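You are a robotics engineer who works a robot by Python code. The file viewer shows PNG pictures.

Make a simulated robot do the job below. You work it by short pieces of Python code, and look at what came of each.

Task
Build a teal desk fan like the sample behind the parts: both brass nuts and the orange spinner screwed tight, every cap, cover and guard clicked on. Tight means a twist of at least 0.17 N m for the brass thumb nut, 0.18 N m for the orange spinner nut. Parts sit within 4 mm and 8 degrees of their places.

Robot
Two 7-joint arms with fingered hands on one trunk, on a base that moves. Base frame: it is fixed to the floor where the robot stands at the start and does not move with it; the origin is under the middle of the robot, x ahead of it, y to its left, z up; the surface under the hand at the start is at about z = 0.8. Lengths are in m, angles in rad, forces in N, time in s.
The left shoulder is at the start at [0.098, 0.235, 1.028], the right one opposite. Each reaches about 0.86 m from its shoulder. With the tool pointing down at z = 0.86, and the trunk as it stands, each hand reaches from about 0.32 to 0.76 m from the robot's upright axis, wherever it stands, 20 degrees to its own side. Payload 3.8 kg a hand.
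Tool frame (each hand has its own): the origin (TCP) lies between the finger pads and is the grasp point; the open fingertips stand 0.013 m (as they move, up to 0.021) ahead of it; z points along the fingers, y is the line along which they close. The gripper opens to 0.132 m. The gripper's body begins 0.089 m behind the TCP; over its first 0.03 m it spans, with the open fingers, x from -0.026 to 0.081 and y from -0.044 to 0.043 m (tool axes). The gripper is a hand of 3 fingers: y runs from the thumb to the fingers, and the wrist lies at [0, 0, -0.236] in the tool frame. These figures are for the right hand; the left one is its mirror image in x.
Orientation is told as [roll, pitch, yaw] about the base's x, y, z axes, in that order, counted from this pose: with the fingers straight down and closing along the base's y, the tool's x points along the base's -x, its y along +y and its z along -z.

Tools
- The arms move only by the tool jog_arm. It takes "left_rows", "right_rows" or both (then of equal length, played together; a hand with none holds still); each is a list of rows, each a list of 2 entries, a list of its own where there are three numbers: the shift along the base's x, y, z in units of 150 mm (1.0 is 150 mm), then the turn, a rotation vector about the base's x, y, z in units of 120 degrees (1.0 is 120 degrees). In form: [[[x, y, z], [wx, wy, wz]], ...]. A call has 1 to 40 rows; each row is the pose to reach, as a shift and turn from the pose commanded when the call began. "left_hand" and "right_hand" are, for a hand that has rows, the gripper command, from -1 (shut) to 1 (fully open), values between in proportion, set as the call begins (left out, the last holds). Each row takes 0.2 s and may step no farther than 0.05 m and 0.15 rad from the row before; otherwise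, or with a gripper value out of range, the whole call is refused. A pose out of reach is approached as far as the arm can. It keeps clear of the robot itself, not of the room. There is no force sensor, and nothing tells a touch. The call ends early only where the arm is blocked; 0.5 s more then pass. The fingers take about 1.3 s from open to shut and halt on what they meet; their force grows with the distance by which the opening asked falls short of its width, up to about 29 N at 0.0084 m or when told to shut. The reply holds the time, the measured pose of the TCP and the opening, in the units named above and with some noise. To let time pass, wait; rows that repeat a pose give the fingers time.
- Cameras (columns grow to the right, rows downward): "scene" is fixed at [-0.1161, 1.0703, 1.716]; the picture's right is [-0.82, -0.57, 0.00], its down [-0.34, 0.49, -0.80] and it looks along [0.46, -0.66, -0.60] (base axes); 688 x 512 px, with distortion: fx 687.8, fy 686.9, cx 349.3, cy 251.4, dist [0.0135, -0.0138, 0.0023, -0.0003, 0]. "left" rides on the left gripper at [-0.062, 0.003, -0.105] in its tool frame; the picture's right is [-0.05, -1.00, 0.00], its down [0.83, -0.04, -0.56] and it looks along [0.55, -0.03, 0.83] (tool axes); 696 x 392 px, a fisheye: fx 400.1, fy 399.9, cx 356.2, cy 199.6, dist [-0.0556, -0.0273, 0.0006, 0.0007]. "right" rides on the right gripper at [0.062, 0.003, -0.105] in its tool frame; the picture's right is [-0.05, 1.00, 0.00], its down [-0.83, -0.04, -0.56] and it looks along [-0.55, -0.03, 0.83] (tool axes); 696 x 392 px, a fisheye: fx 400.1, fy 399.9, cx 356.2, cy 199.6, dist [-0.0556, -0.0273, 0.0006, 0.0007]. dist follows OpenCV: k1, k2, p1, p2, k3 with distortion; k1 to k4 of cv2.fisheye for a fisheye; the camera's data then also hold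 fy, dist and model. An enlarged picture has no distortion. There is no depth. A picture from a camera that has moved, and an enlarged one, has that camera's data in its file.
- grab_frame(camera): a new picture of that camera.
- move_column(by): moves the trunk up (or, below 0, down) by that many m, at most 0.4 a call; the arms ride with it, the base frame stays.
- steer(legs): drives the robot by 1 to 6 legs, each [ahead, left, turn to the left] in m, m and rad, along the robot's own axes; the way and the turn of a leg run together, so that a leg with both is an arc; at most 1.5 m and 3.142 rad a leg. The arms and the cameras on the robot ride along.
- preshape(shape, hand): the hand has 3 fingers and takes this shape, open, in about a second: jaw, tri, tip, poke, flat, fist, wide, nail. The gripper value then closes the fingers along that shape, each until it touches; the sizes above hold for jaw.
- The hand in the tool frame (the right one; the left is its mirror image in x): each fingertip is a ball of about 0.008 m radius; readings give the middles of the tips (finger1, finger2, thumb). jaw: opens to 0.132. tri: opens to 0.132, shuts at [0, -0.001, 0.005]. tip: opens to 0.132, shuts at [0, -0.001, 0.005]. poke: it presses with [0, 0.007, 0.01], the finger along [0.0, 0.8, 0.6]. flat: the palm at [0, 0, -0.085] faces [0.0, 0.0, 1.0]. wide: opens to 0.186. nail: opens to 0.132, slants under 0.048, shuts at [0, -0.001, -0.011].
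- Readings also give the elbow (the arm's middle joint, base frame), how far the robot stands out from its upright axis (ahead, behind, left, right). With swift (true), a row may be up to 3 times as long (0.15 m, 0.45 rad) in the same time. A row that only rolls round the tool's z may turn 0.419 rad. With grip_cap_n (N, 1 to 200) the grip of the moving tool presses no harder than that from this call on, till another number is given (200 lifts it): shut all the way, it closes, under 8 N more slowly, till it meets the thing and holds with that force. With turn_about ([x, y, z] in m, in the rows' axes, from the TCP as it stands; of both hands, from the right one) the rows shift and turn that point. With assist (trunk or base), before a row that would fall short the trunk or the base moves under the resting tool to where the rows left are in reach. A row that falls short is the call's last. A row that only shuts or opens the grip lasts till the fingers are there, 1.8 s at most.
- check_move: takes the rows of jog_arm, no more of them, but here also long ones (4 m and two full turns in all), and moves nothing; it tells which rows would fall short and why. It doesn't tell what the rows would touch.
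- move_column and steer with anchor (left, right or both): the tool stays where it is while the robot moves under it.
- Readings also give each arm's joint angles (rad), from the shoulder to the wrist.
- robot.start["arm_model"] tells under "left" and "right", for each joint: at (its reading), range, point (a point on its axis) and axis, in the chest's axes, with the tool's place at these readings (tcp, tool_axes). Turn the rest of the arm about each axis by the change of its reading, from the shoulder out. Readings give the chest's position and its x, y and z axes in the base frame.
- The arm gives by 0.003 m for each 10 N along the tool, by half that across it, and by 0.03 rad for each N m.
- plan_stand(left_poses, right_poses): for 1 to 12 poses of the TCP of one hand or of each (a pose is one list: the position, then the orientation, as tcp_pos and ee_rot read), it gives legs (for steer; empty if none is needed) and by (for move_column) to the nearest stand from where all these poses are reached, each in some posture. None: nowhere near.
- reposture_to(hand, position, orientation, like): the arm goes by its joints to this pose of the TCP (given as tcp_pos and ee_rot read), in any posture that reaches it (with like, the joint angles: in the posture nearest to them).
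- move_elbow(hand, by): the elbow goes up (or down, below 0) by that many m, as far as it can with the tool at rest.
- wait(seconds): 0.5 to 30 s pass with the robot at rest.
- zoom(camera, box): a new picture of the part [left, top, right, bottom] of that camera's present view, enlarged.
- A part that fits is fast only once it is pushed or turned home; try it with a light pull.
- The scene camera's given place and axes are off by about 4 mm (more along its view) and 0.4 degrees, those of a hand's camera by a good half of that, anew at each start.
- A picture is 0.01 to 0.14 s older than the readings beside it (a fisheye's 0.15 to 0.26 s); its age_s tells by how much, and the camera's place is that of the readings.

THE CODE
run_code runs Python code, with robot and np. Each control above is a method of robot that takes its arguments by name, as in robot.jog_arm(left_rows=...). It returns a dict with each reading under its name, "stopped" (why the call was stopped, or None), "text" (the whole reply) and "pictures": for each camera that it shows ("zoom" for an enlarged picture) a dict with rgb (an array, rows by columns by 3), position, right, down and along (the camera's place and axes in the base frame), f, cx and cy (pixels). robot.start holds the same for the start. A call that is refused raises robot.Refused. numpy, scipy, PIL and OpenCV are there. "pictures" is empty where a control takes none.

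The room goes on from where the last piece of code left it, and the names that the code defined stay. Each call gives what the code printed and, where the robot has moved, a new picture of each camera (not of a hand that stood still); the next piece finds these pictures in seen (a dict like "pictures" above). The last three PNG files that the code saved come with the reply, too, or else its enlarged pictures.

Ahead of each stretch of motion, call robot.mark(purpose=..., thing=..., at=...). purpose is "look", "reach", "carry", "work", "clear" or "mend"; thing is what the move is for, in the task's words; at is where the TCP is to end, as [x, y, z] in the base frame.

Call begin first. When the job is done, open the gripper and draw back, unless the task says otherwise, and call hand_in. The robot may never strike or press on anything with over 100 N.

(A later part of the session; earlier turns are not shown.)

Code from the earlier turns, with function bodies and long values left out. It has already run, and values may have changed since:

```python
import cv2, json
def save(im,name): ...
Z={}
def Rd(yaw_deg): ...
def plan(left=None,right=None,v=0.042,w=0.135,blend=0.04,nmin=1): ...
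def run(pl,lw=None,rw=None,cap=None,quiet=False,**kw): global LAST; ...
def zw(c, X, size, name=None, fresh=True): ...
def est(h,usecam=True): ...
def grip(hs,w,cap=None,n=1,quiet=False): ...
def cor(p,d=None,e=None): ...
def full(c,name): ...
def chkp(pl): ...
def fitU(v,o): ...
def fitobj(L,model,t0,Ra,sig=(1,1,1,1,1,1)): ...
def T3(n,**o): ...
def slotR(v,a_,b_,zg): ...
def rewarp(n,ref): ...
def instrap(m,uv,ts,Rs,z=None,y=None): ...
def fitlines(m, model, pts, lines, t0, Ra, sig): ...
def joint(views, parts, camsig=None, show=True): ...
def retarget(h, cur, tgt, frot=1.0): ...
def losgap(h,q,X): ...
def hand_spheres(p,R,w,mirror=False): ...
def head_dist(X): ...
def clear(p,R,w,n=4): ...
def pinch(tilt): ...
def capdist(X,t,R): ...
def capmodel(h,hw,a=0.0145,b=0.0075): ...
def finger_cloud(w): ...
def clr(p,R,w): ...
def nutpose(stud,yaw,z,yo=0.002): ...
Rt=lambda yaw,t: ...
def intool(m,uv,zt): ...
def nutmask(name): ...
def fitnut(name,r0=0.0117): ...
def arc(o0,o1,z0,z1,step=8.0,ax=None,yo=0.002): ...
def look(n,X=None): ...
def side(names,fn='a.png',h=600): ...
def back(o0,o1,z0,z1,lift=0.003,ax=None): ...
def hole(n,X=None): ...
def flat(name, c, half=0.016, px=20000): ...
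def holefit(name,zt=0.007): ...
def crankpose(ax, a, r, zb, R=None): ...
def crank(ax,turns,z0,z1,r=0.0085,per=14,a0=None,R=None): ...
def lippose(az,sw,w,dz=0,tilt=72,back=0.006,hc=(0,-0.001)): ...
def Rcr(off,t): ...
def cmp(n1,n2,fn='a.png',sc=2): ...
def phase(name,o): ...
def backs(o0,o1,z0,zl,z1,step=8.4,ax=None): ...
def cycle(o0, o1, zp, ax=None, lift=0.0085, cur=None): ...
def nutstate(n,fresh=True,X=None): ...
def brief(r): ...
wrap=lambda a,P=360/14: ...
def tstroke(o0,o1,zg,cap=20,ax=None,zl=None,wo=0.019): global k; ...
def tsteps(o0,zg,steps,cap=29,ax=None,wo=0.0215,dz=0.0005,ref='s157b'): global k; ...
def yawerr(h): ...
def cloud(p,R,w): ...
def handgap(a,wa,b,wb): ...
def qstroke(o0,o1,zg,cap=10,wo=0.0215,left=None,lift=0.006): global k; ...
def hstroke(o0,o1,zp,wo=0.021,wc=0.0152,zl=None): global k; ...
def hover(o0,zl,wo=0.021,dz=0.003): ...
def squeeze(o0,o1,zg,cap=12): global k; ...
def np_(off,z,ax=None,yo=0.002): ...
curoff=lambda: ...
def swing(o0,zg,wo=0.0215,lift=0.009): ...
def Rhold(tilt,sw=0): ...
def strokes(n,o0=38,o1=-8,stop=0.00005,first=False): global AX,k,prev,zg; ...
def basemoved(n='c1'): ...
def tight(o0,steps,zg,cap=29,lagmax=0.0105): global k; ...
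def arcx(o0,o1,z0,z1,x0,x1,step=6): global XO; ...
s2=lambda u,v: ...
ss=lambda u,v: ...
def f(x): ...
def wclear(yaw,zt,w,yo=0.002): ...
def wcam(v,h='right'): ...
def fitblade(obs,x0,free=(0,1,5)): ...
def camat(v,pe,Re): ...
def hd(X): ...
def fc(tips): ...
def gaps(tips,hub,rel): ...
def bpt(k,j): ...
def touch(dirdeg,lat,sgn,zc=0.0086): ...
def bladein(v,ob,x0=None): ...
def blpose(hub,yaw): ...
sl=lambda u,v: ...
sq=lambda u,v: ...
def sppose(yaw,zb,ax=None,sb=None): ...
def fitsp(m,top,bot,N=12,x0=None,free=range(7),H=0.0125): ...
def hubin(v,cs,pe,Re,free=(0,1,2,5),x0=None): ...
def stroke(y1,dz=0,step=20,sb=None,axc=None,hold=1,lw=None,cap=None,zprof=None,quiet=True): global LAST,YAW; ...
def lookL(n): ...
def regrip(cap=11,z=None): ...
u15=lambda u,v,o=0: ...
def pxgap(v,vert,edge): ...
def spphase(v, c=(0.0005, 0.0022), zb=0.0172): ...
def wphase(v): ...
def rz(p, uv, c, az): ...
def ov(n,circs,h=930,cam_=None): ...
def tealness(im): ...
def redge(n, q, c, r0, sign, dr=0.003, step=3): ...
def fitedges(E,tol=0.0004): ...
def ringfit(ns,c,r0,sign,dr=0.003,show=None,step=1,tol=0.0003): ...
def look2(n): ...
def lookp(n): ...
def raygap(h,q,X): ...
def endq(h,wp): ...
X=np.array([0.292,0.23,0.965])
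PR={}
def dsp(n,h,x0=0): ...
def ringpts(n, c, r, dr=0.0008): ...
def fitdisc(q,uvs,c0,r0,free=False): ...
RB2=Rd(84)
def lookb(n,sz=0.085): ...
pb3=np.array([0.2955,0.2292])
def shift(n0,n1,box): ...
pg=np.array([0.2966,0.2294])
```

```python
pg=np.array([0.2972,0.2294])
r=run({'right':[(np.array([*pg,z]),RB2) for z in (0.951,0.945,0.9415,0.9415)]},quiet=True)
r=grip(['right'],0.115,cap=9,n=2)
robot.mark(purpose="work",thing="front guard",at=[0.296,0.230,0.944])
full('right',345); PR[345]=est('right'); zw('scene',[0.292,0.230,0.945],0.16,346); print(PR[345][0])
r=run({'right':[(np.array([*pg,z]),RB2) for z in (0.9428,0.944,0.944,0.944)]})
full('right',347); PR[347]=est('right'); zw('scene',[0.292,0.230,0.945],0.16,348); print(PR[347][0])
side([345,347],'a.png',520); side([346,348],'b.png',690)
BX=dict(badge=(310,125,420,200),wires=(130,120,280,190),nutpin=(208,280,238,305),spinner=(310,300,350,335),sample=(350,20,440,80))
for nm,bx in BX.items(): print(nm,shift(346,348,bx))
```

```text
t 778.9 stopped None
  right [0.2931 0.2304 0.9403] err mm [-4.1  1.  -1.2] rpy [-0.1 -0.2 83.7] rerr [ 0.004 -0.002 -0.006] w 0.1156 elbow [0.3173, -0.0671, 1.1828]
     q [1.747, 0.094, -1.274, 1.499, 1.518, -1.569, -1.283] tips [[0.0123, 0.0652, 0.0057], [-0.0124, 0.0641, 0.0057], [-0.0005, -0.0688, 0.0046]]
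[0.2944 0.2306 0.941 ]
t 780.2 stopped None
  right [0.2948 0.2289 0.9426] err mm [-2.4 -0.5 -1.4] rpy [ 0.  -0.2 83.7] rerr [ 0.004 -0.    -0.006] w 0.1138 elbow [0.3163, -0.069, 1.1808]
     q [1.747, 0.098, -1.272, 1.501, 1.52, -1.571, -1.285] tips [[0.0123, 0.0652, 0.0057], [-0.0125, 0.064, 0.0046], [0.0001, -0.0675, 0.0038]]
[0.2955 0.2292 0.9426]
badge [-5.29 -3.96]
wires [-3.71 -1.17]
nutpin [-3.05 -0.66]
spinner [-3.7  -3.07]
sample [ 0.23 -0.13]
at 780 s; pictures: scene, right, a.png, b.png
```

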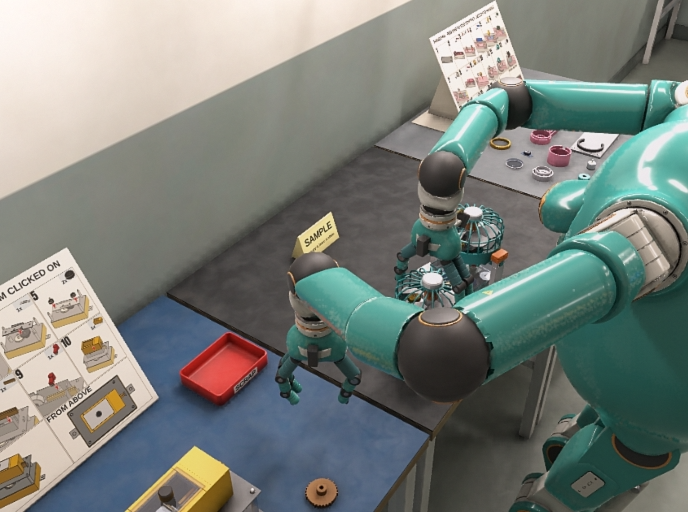

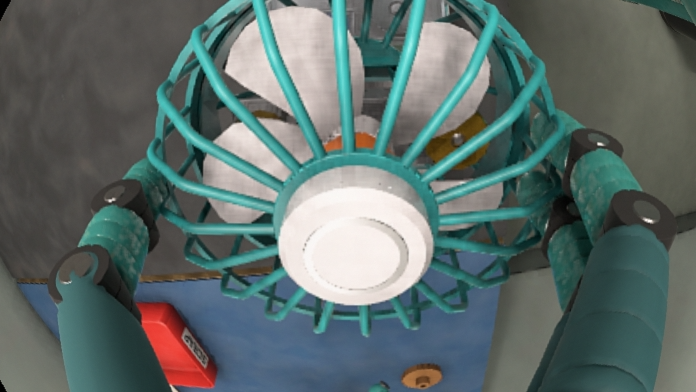

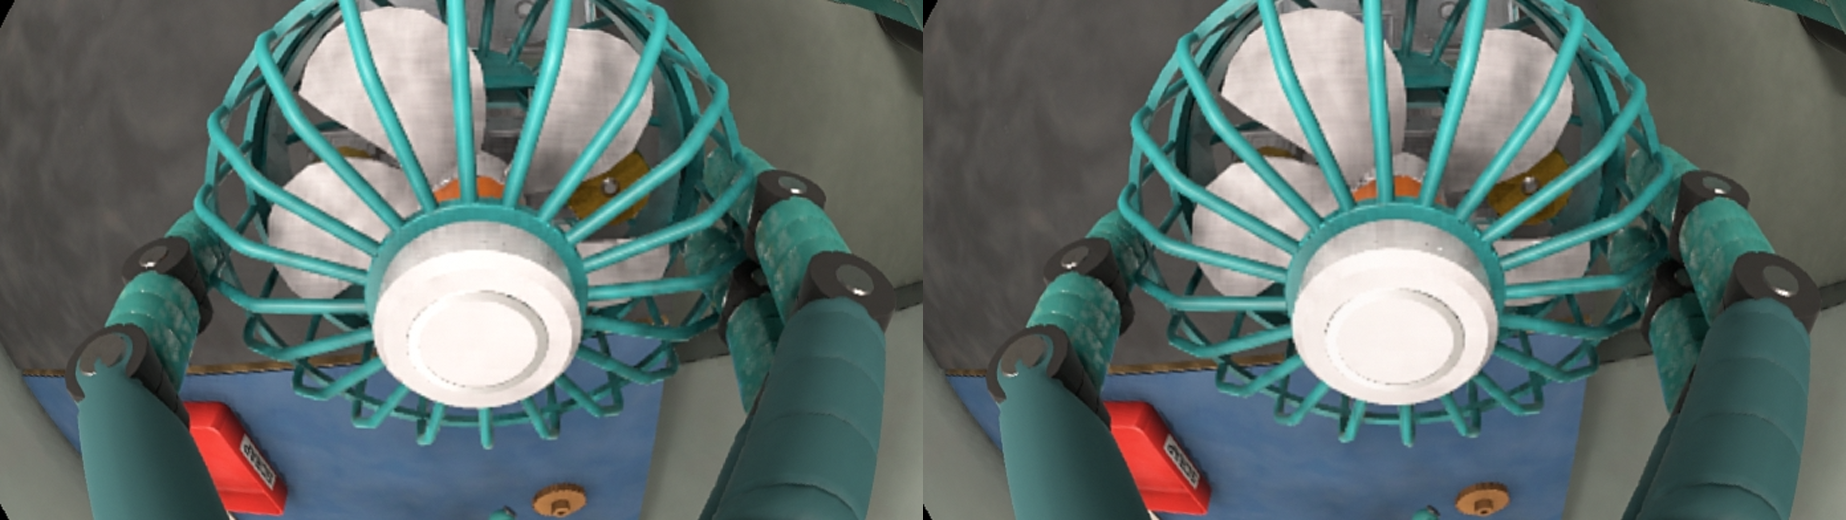

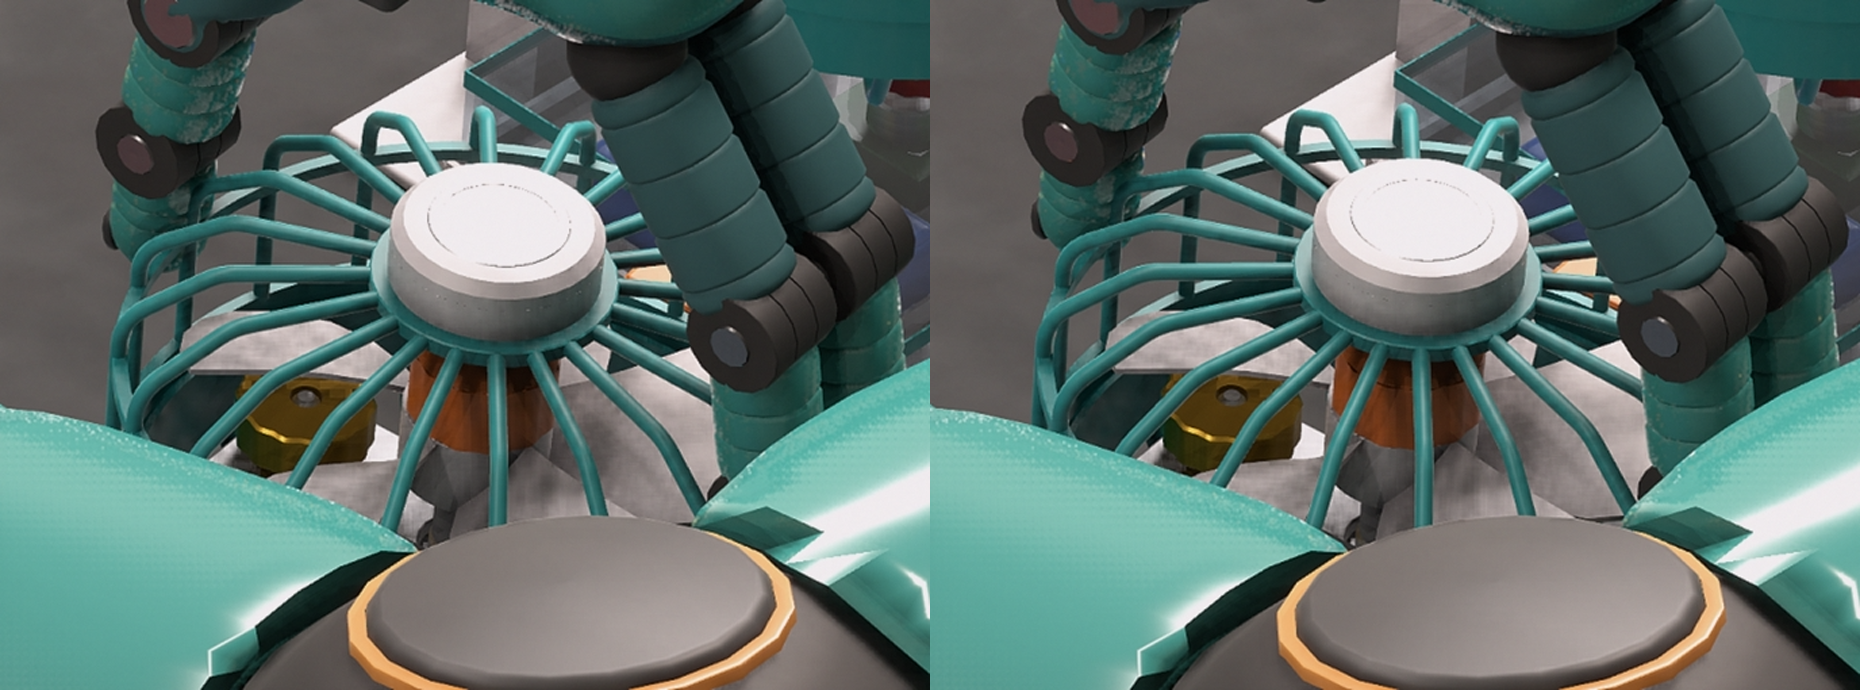

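```python
r=grip(['right'],0.106,cap=9,n=2)
full('right',349); PR[349]=est('right'); zw('scene',[0.292,0.230,0.945],0.16,350); print(PR[349][0])
r=run({'right':[(np.array([*pg,z]),RB2) for z in (0.9452,0.9463,0.9463,0.9463)]})
full('right',351); PR[351]=est('right'); zw('scene',[0.292,0.230,0.945],0.16,352); print(PR[351][0])
side([349,351],'a.png',520); side([350,352],'b.png',690)
for nm,bx in BX.items(): print(nm,shift(350,352,bx))
```

```text
t 781.0 stopped None
  right [0.2949 0.2286 0.9431] err mm [-2.3 -0.8 -0.9] rpy [ 0.  -0.2 83.5] rerr [ 0.004 -0.    -0.008] w 0.1136 elbow [0.3163, -0.069, 1.1808]
     q [1.747, 0.098, -1.271, 1.501, 1.52, -1.571, -1.281] tips [[0.0122, 0.0641, 0.0062], [-0.0118, 0.0625, 0.0061], [-0.0001, -0.0663, 0.0044]]
[0.2953 0.2291 0.9432]
t 782.4 stopped None
  right [0.294  0.2289 0.9459] err mm [-3.2 -0.5 -0.4] rpy [ 0.1 -0.3 83.1] rerr [ 0.006  0.001 -0.016] w 0.1051 elbow [0.3181, -0.0722, 1.1802]
     q [1.749, 0.101, -1.265, 1.504, 1.525, -1.574, -1.276] tips [[0.0119, 0.0613, 0.0069], [-0.0121, 0.0566, 0.0059], [-0.0002, -0.059, 0.0047]]
[0.2944 0.2291 0.9457]
badge [-18.1   -5.49]
wires [-13.82   3.97]
nutpin None
spinner [-10.01  -2.2 ]
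sample [ 0.49 -0.33]
at 782 s; pictures: scene, right, a.png, b.png
```

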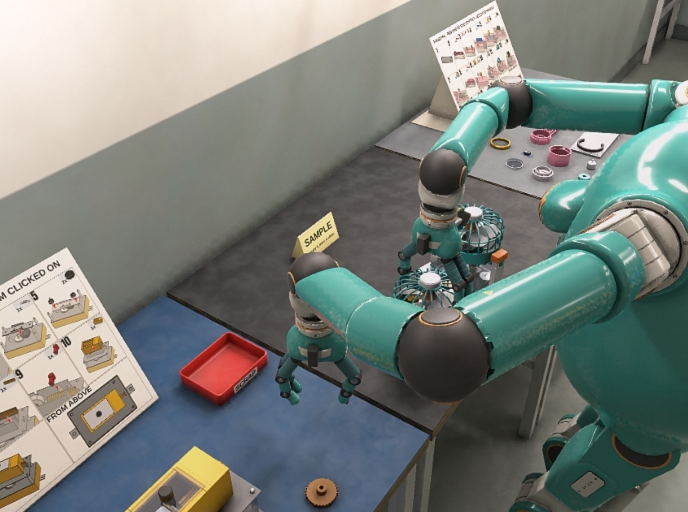

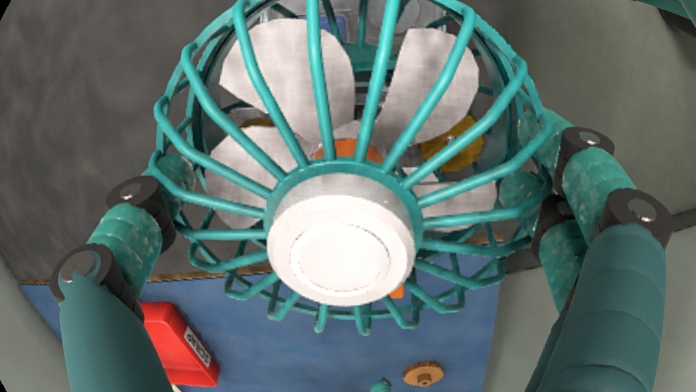

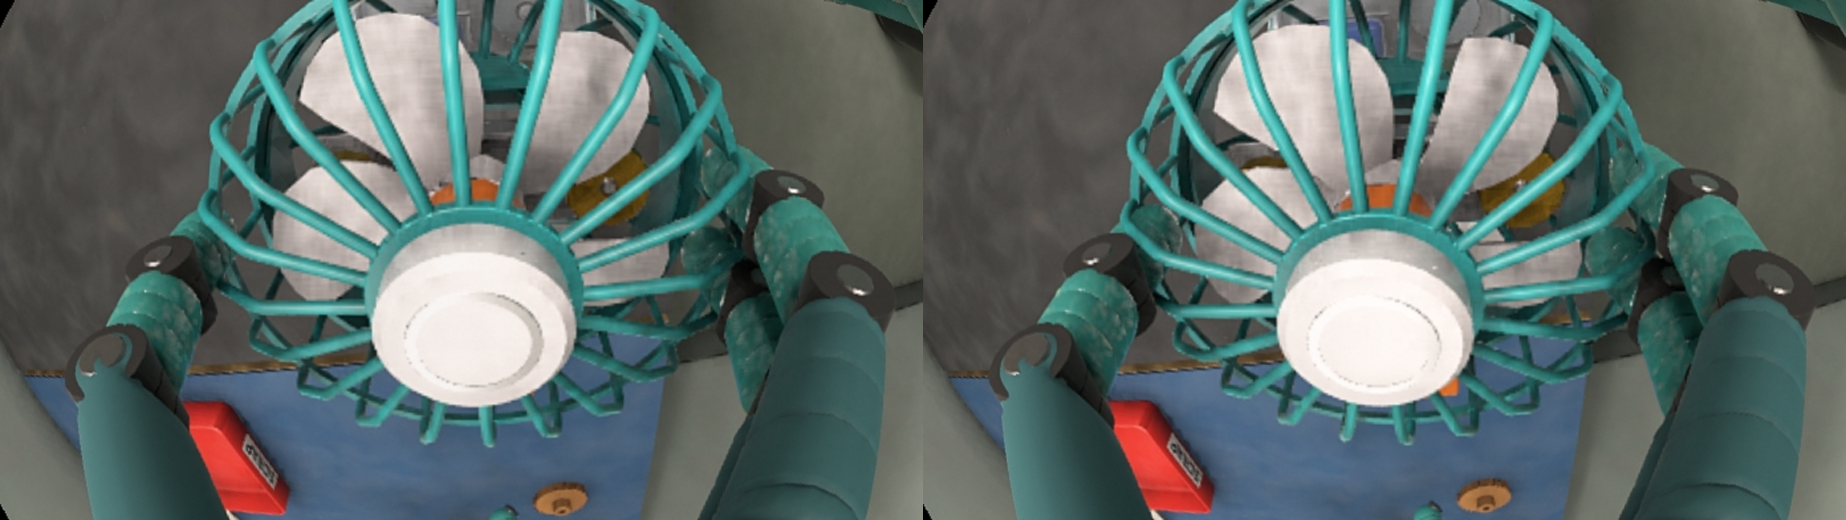

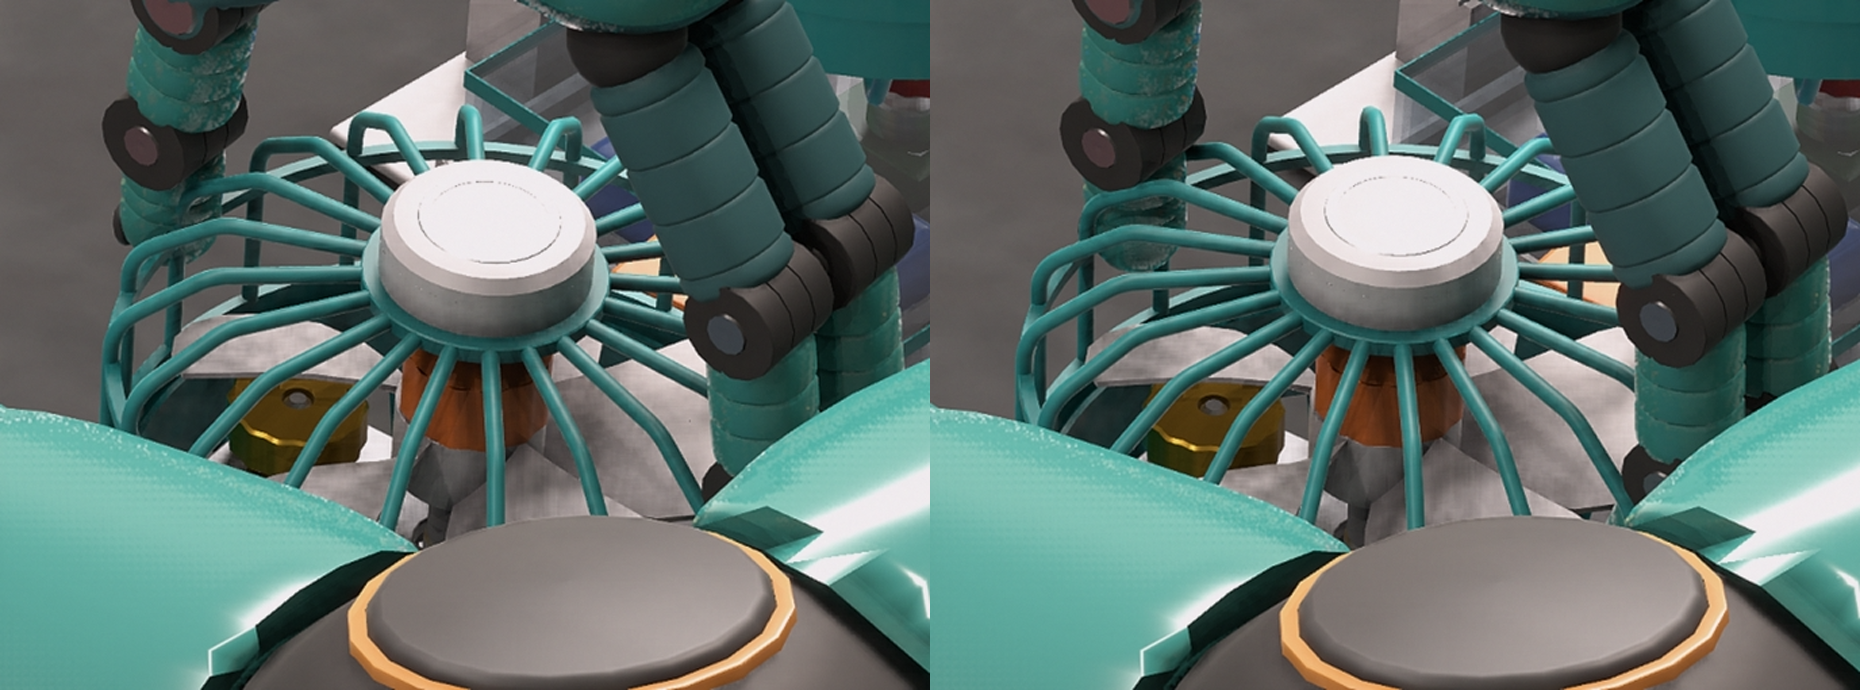

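```python
robot.mark(purpose="clear",thing="front guard",at=[0.42,0.10,1.04])
r=run({'right':[(np.array([*pg,z]),RB2) for z in (0.945,0.9445,0.9445,0.9445,0.9445)]},rw=0.132)
full('right',353); PR[353]=est('right'); zw('scene',[0.292,0.230,0.945],0.16,354); print(PR[353][0])
side([353],'a.png',784); side([346,354],'b.png',690)
```

```text
t 783.5 stopped None
  right [0.2964 0.2288 0.9434] err mm [-0.8 -0.6 -1.1] rpy [ 0.  -0.2 83.8] rerr [ 0.004 -0.    -0.004] w 0.1315 elbow [0.3159, -0.0702, 1.1812]
     q [1.747, 0.099, -1.271, 1.503, 1.52, -1.573, -1.286] tips [[0.0114, 0.0736, 0.005], [-0.0117, 0.0741, 0.0049], [-0.0009, -0.0762, 0.0031]]
[0.2959 0.2287 0.9433]
at 784 s; pictures: scene, right, a.png, b.png
```

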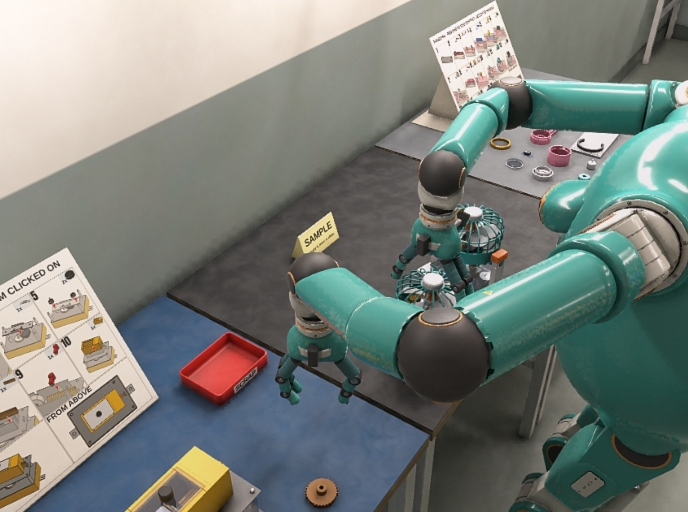

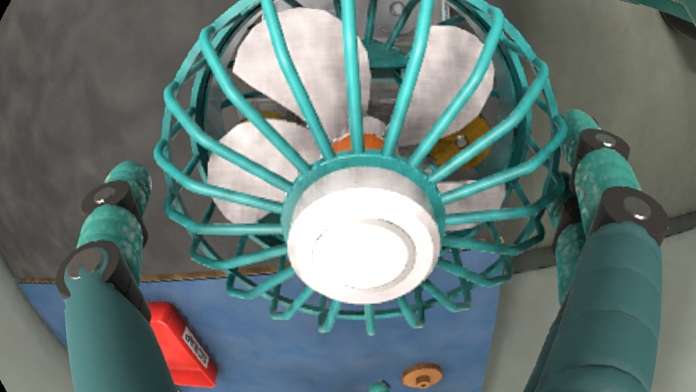

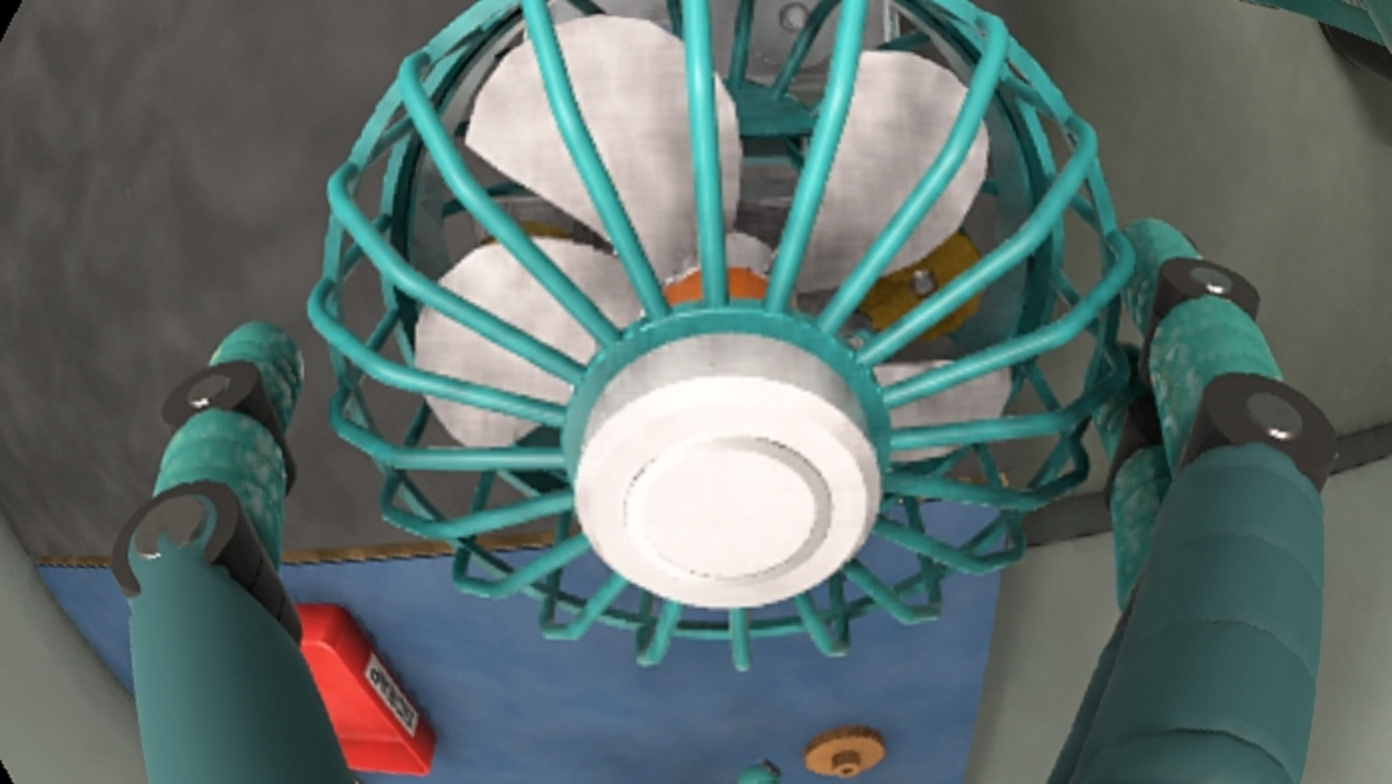

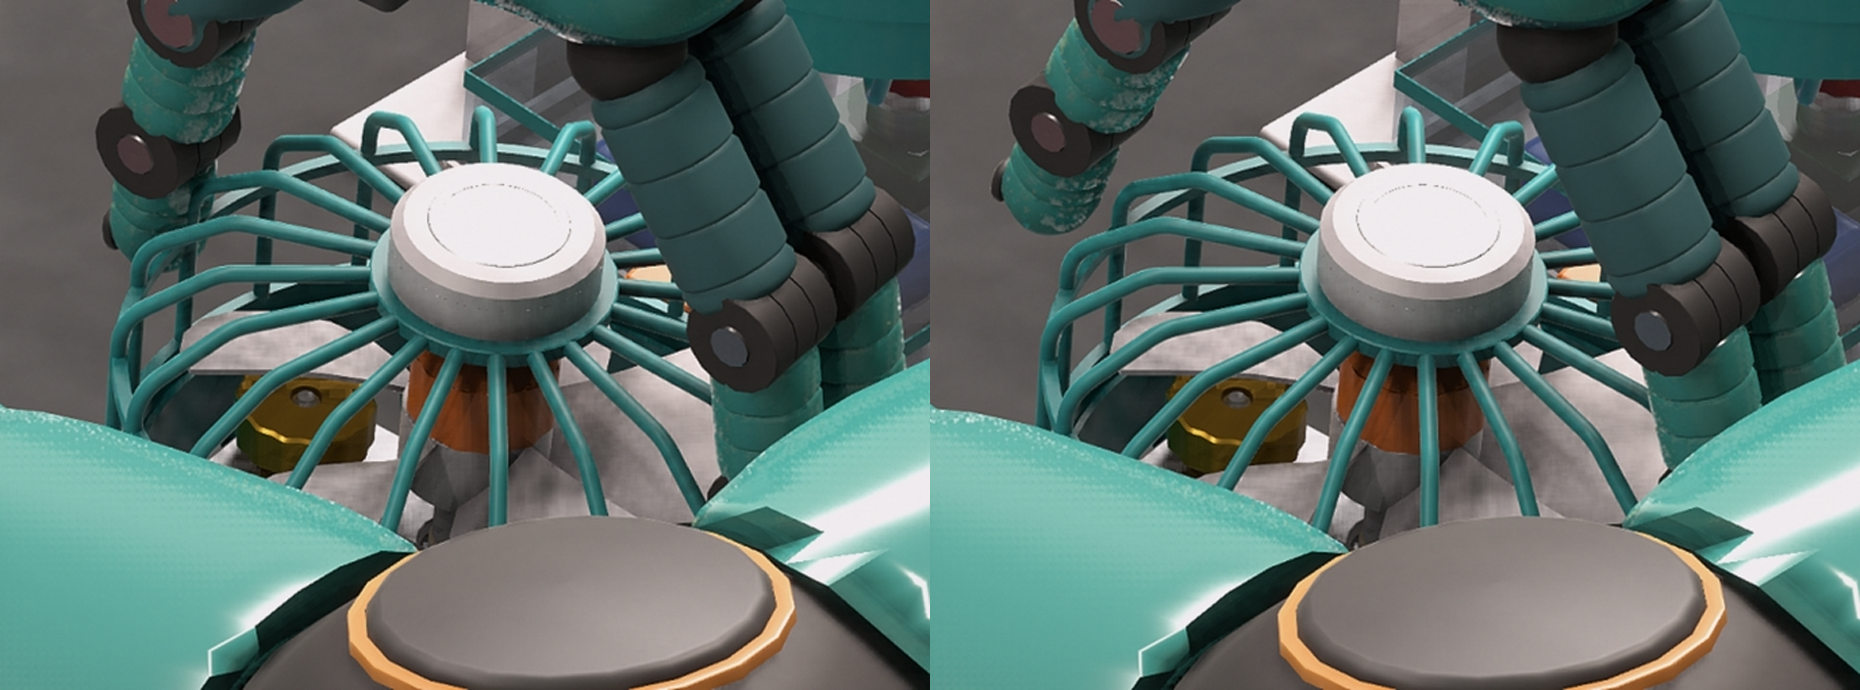

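```python
pl=plan(right=[(np.array([0.2962,0.2294,1.005]),RB2),(np.array([0.30,0.17,1.035]),RB2),(np.array([0.305,0.085,1.035]),RB2)],v=0.025,blend=0.02); pl['right']+=[pl['right'][-1]]*2
r=run(pl)
full('right',355); PR[355]=est('right')
zw('right',[0.285,0.155,0.90],0.07,356); PR[356]=PR[355]
zw('right',[0.292,0.23,0.90],0.22,357); PR[357]=PR[355]
zw('scene',[0.292,0.230,0.945],0.16,358)
side([356,357],'a.png',930); side([358],'b.png',1020)
```

```text
t 786.2 stopped None
  right [0.3038 0.0852 1.0324] err mm [-1.2  0.2 -2.6] rpy [ 0.  -0.2 83.8] rerr [ 0.004 -0.    -0.004] w 0.1312 elbow [0.3355, -0.204, 1.2175]
     q [1.724, 0.541, -1.082, 1.944, 1.696, -1.73, -1.257] tips [[0.0114, 0.0736, 0.005], [-0.0117, 0.0741, 0.0049], [0.0004, -0.0758, 0.0043]]
at 786 s; pictures: scene, right, a.png, b.png
```

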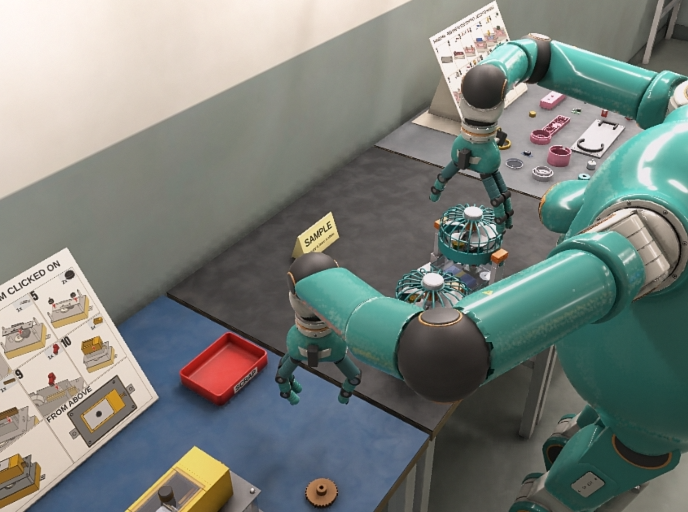

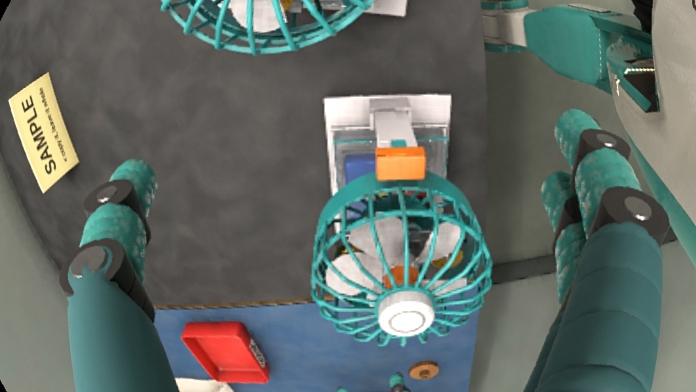

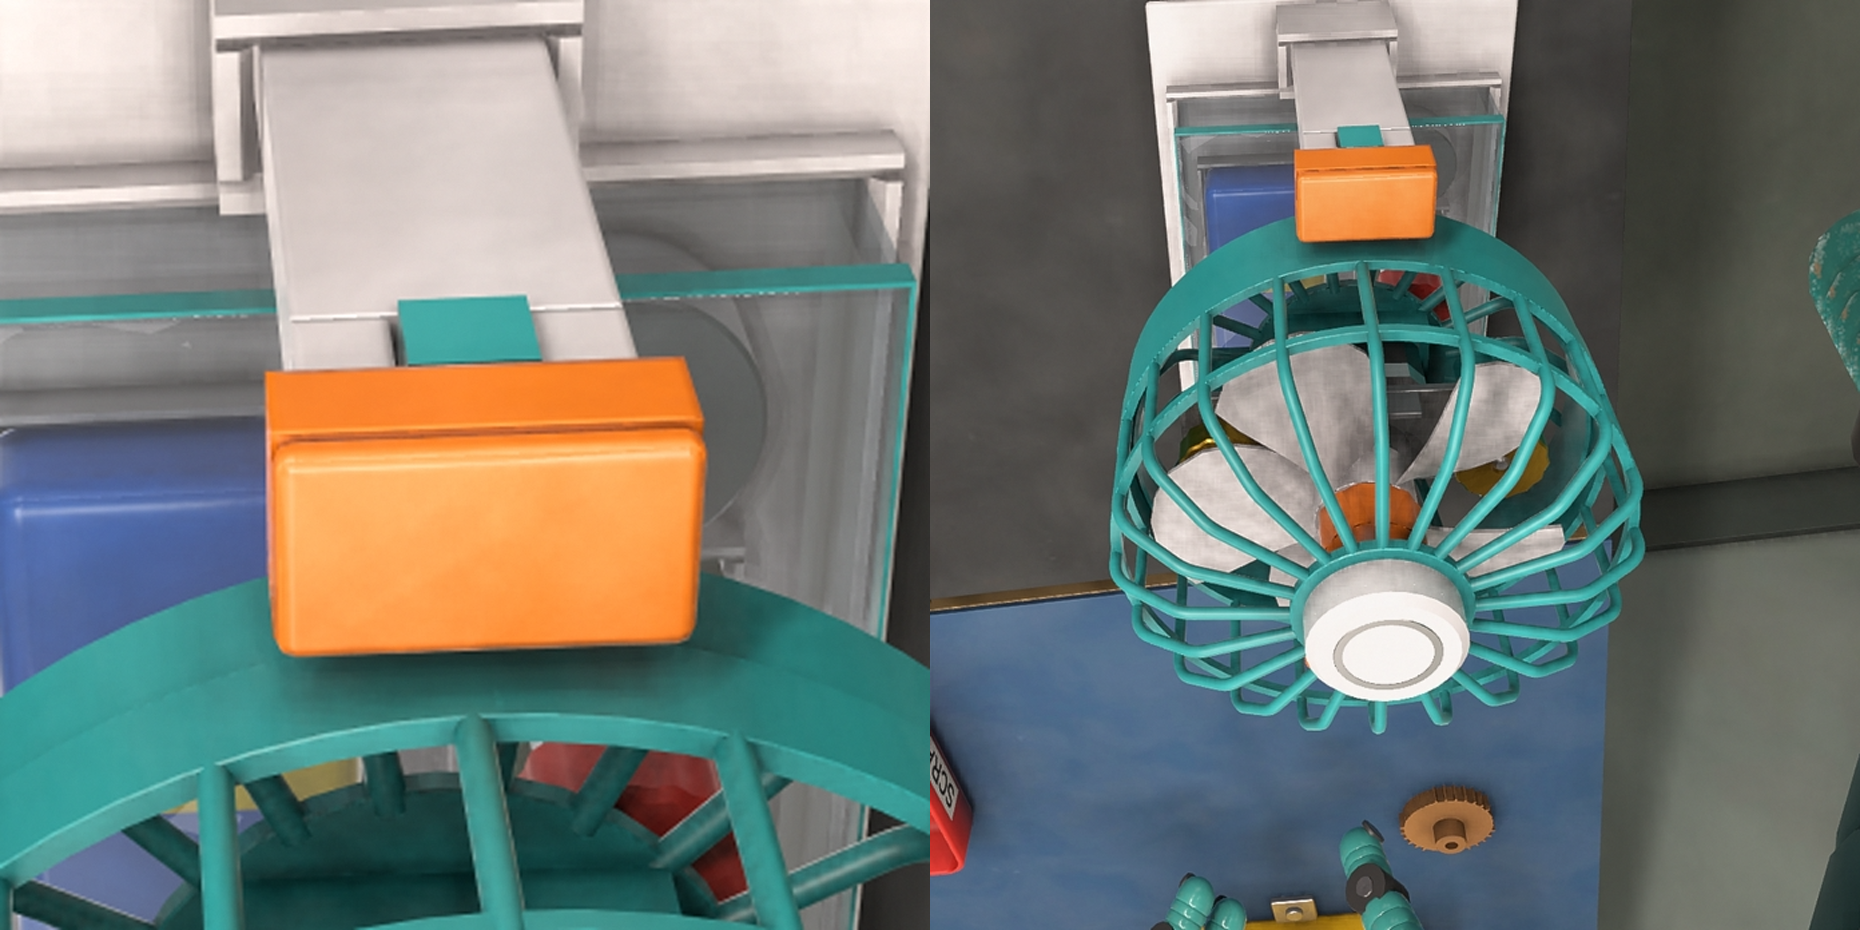

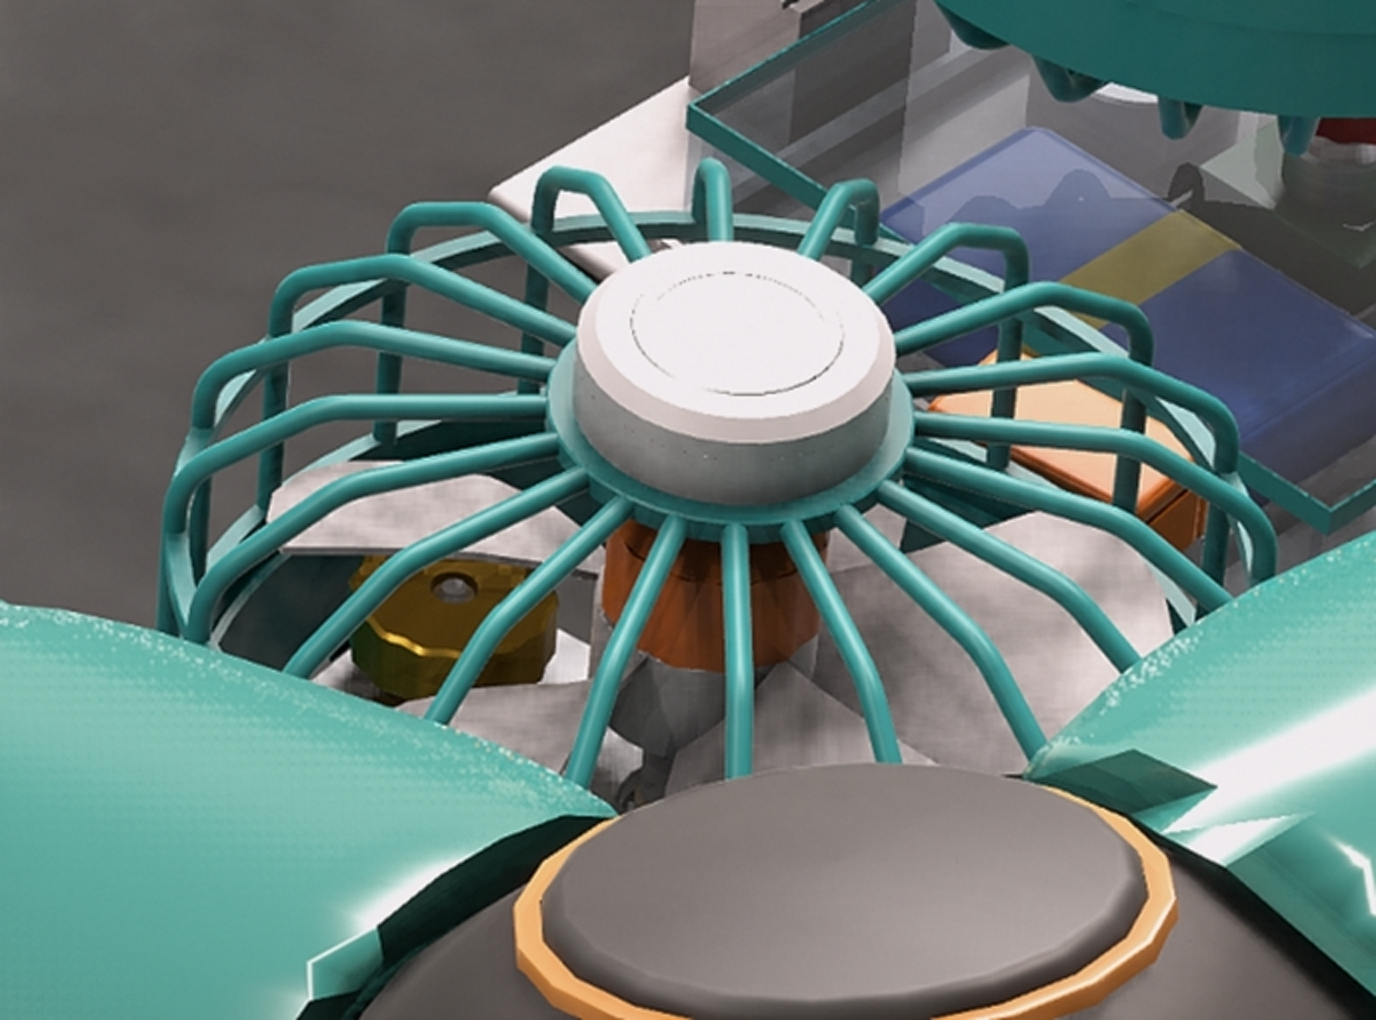

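```python
robot.mark(purpose="clear",thing="desk fan",at=[0.44,-0.15,1.035])
wl=[(np.array([0.42,0.47,1.0]),Rd(-66)),(np.array([0.58,0.41,1.08]),Rd(-71))]
q,em,n=endq('left',wl); print(raygap('left',q,X),raygap('left',q,np.array([0.3,0.305,0.91]))[0],em)
pl=plan(left=wl,right=[(np.array([0.44,-0.15,1.035]),Rd(60))],v=0.04,blend=0.04)
for h in pl: pl[h]+=[pl[h][-1]]*2
chkp(pl)
r=run(pl,lw=0.132)
full('scene',359); zw('scene',[0.292,0.25,0.90],0.17,360); zw('scene',[0.292,0.23,0.88],0.30,361); zw('scene',[0.329,0.0,0.88],0.30,362)
side([308,360],'a.png',690); side([361,362],'b.png',690)
for nm,bx in dict(cap=(140,295,290,420),upright=(150,430,265,505),base=(560,390,670,470)).items(): print(nm,shift(308,360,bx))
print('far cap',shift(338,358,(565,225,600,275)))
```

```text
(np.float64(0.08050018019368163), array([0.2946, 0.4495, 1.2359])) 0.14434181794716652 8.716051910653319e-05
13 rows: every row is in reach
left fingertips at the last pose, as now bent (base frame): [[0.617, 0.411, 1.077], [0.611, 0.434, 1.075], [0.542, 0.398, 1.077]]
right fingertips at the last pose, as now bent (base frame): [[0.368, -0.124, 1.029], [0.38, -0.103, 1.029], [0.503, -0.189, 1.03]]
t 788.9 stopped None
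  left [0.5799 0.4092 1.0819] err mm [-0.1 -0.8  1.9] rpy [ -0.1   0.1 -71.2] rerr [ 0.002  0.002 -0.004] w 0.1319 elbow [0.2909, 0.4465, 1.2404]
     q [1.662, 0.937, -1.018, 0.817, -1.672, 1.852, -2.578] tips [[-0.0116, 0.0743, 0.0048], [0.0116, 0.0738, 0.0039], [0.0001, -0.075, 0.004]]
  right [ 0.4379 -0.1504  1.0341] err mm [-2.1 -0.4 -0.9] rpy [-0.2  0.2 59.9] rerr [-0.004 -0.001 -0.002] w 0.1312 elbow [0.2601, -0.3856, 1.2139]
     q [1.506, 1.105, -1.011, 1.791, 1.672, -1.749, -1.59] tips [[0.0114, 0.0736, 0.005], [-0.0117, 0.0741, 0.0049], [0.0004, -0.0758, 0.0043]]
cap [0.97 0.09]
upright [0.3  5.18]
base [-0.74  0.04]
far cap [1.52 0.31]
at 789 s; pictures: scene, right, left, a.png, b.png
```

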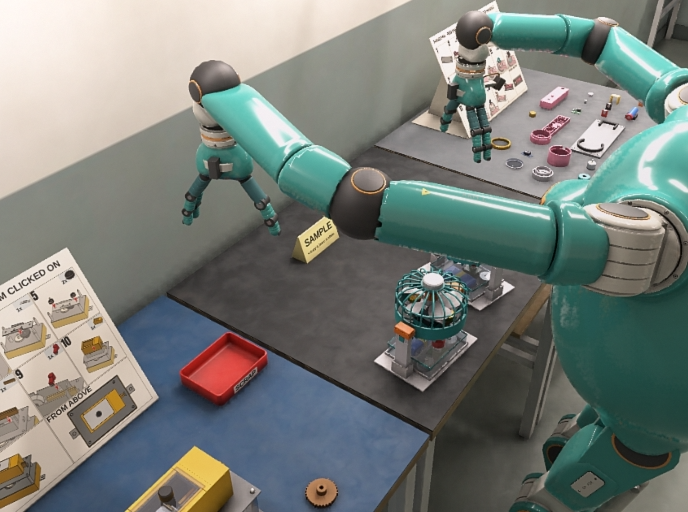

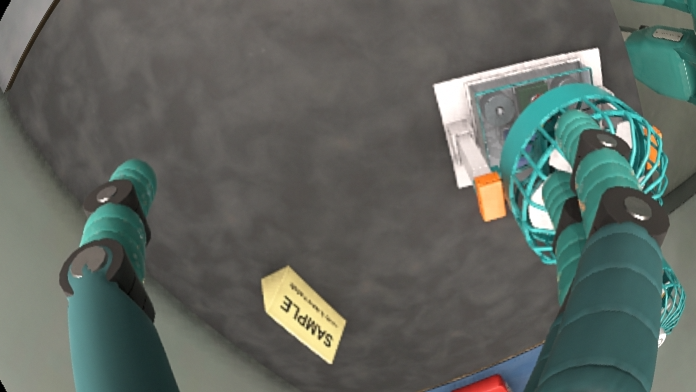

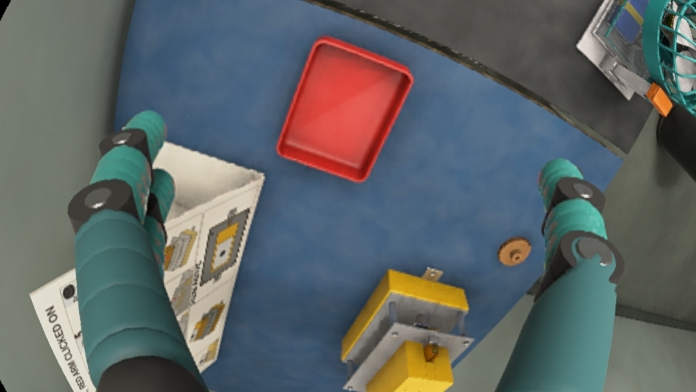

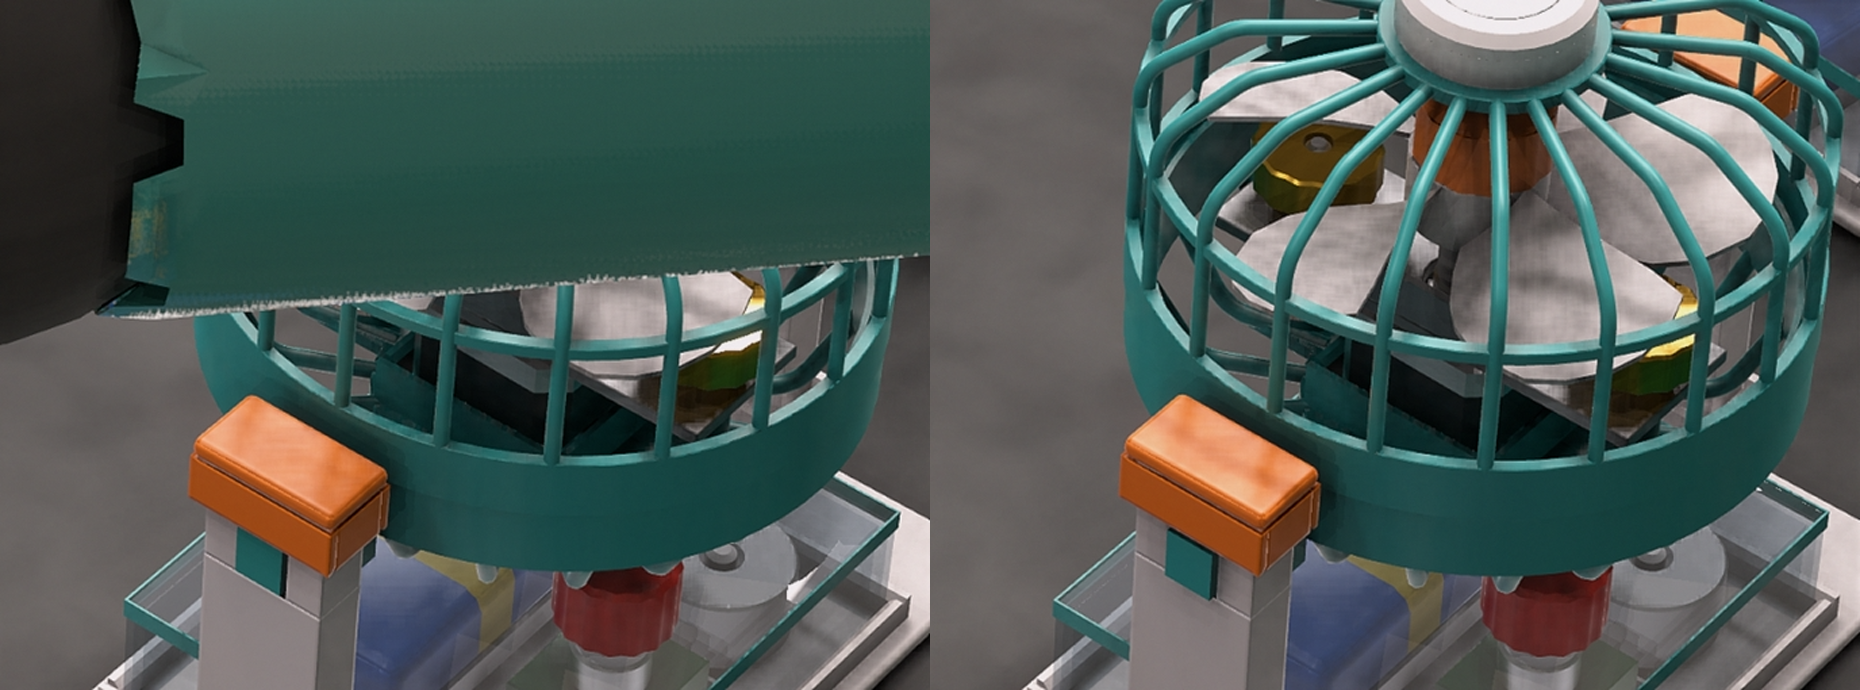

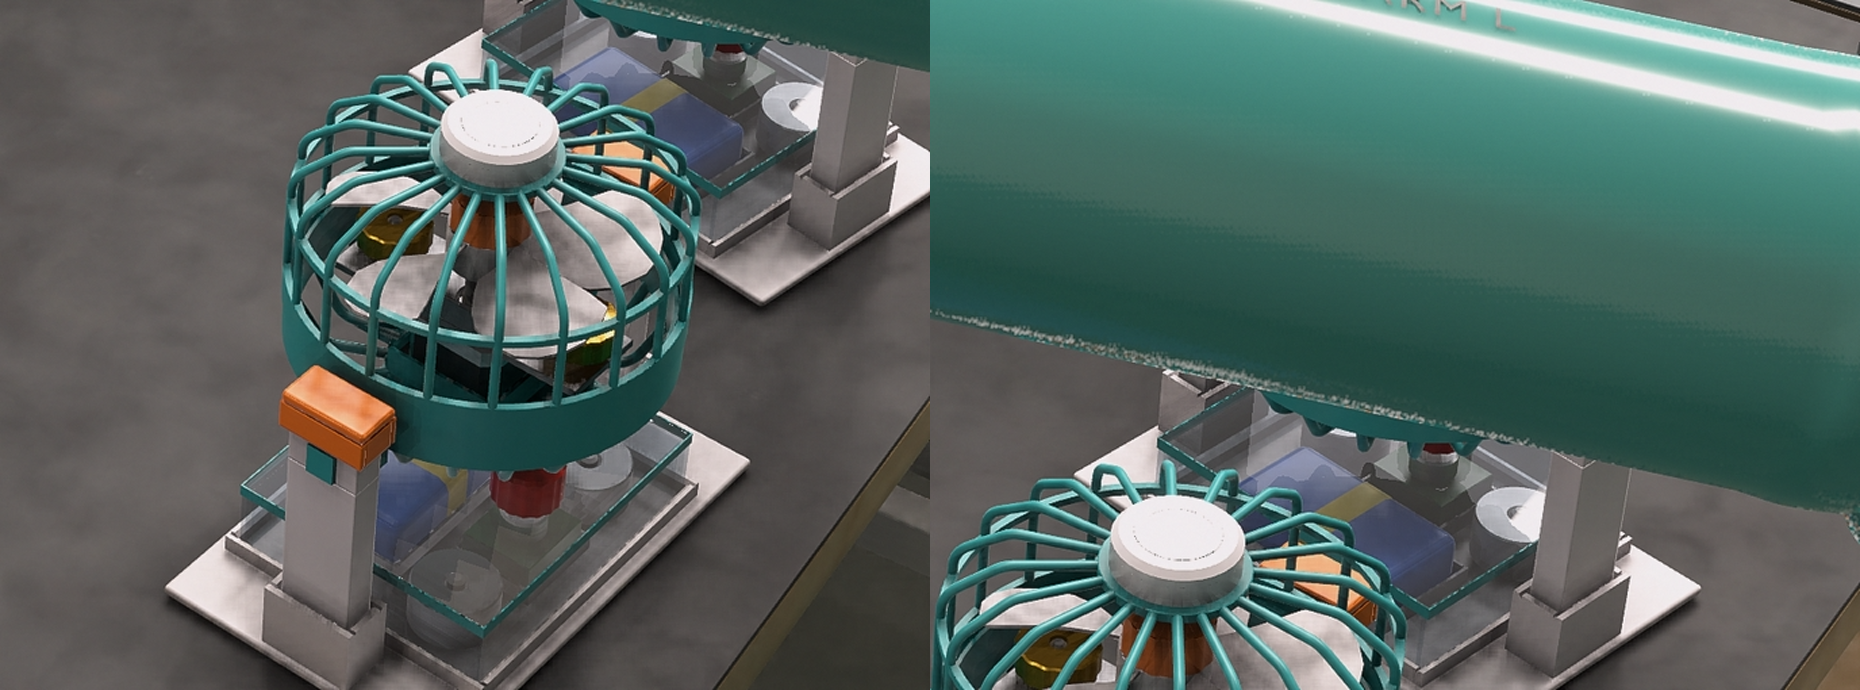

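```python
zw('scene',[0.292,0.23,0.93],0.19,363)
for nm,bx in dict(far_wires=(200,60,520,115),nutpin=(232,232,268,262),left=(125,130,230,200)).items(): print(nm,shift(313,363,bx), '(px; %.1f px/mm)'%(688/190))
s0=robot.start['pictures']['scene']['rgb']; s1=Z[359]['rgb']
save(np.hstack([cv2.resize(s0,None,fx=1.35,fy=1.35,interpolation=cv2.INTER_CUBIC),cv2.resize(s1,None,fx=1.35,fy=1.35,interpolation=cv2.INTER_CUBIC)]),'a.png')
side([363],'b.png',1020)
qs=cor(Z[363],e=np.zeros(6))
```

```text
far_wires [-1.48  2.  ] (px; 3.6 px/mm)
nutpin [1.77 3.1 ] (px; 3.6 px/mm)
left [-0.99  3.54] (px; 3.6 px/mm)
at 789 s; pictures: a.png, b.png
```

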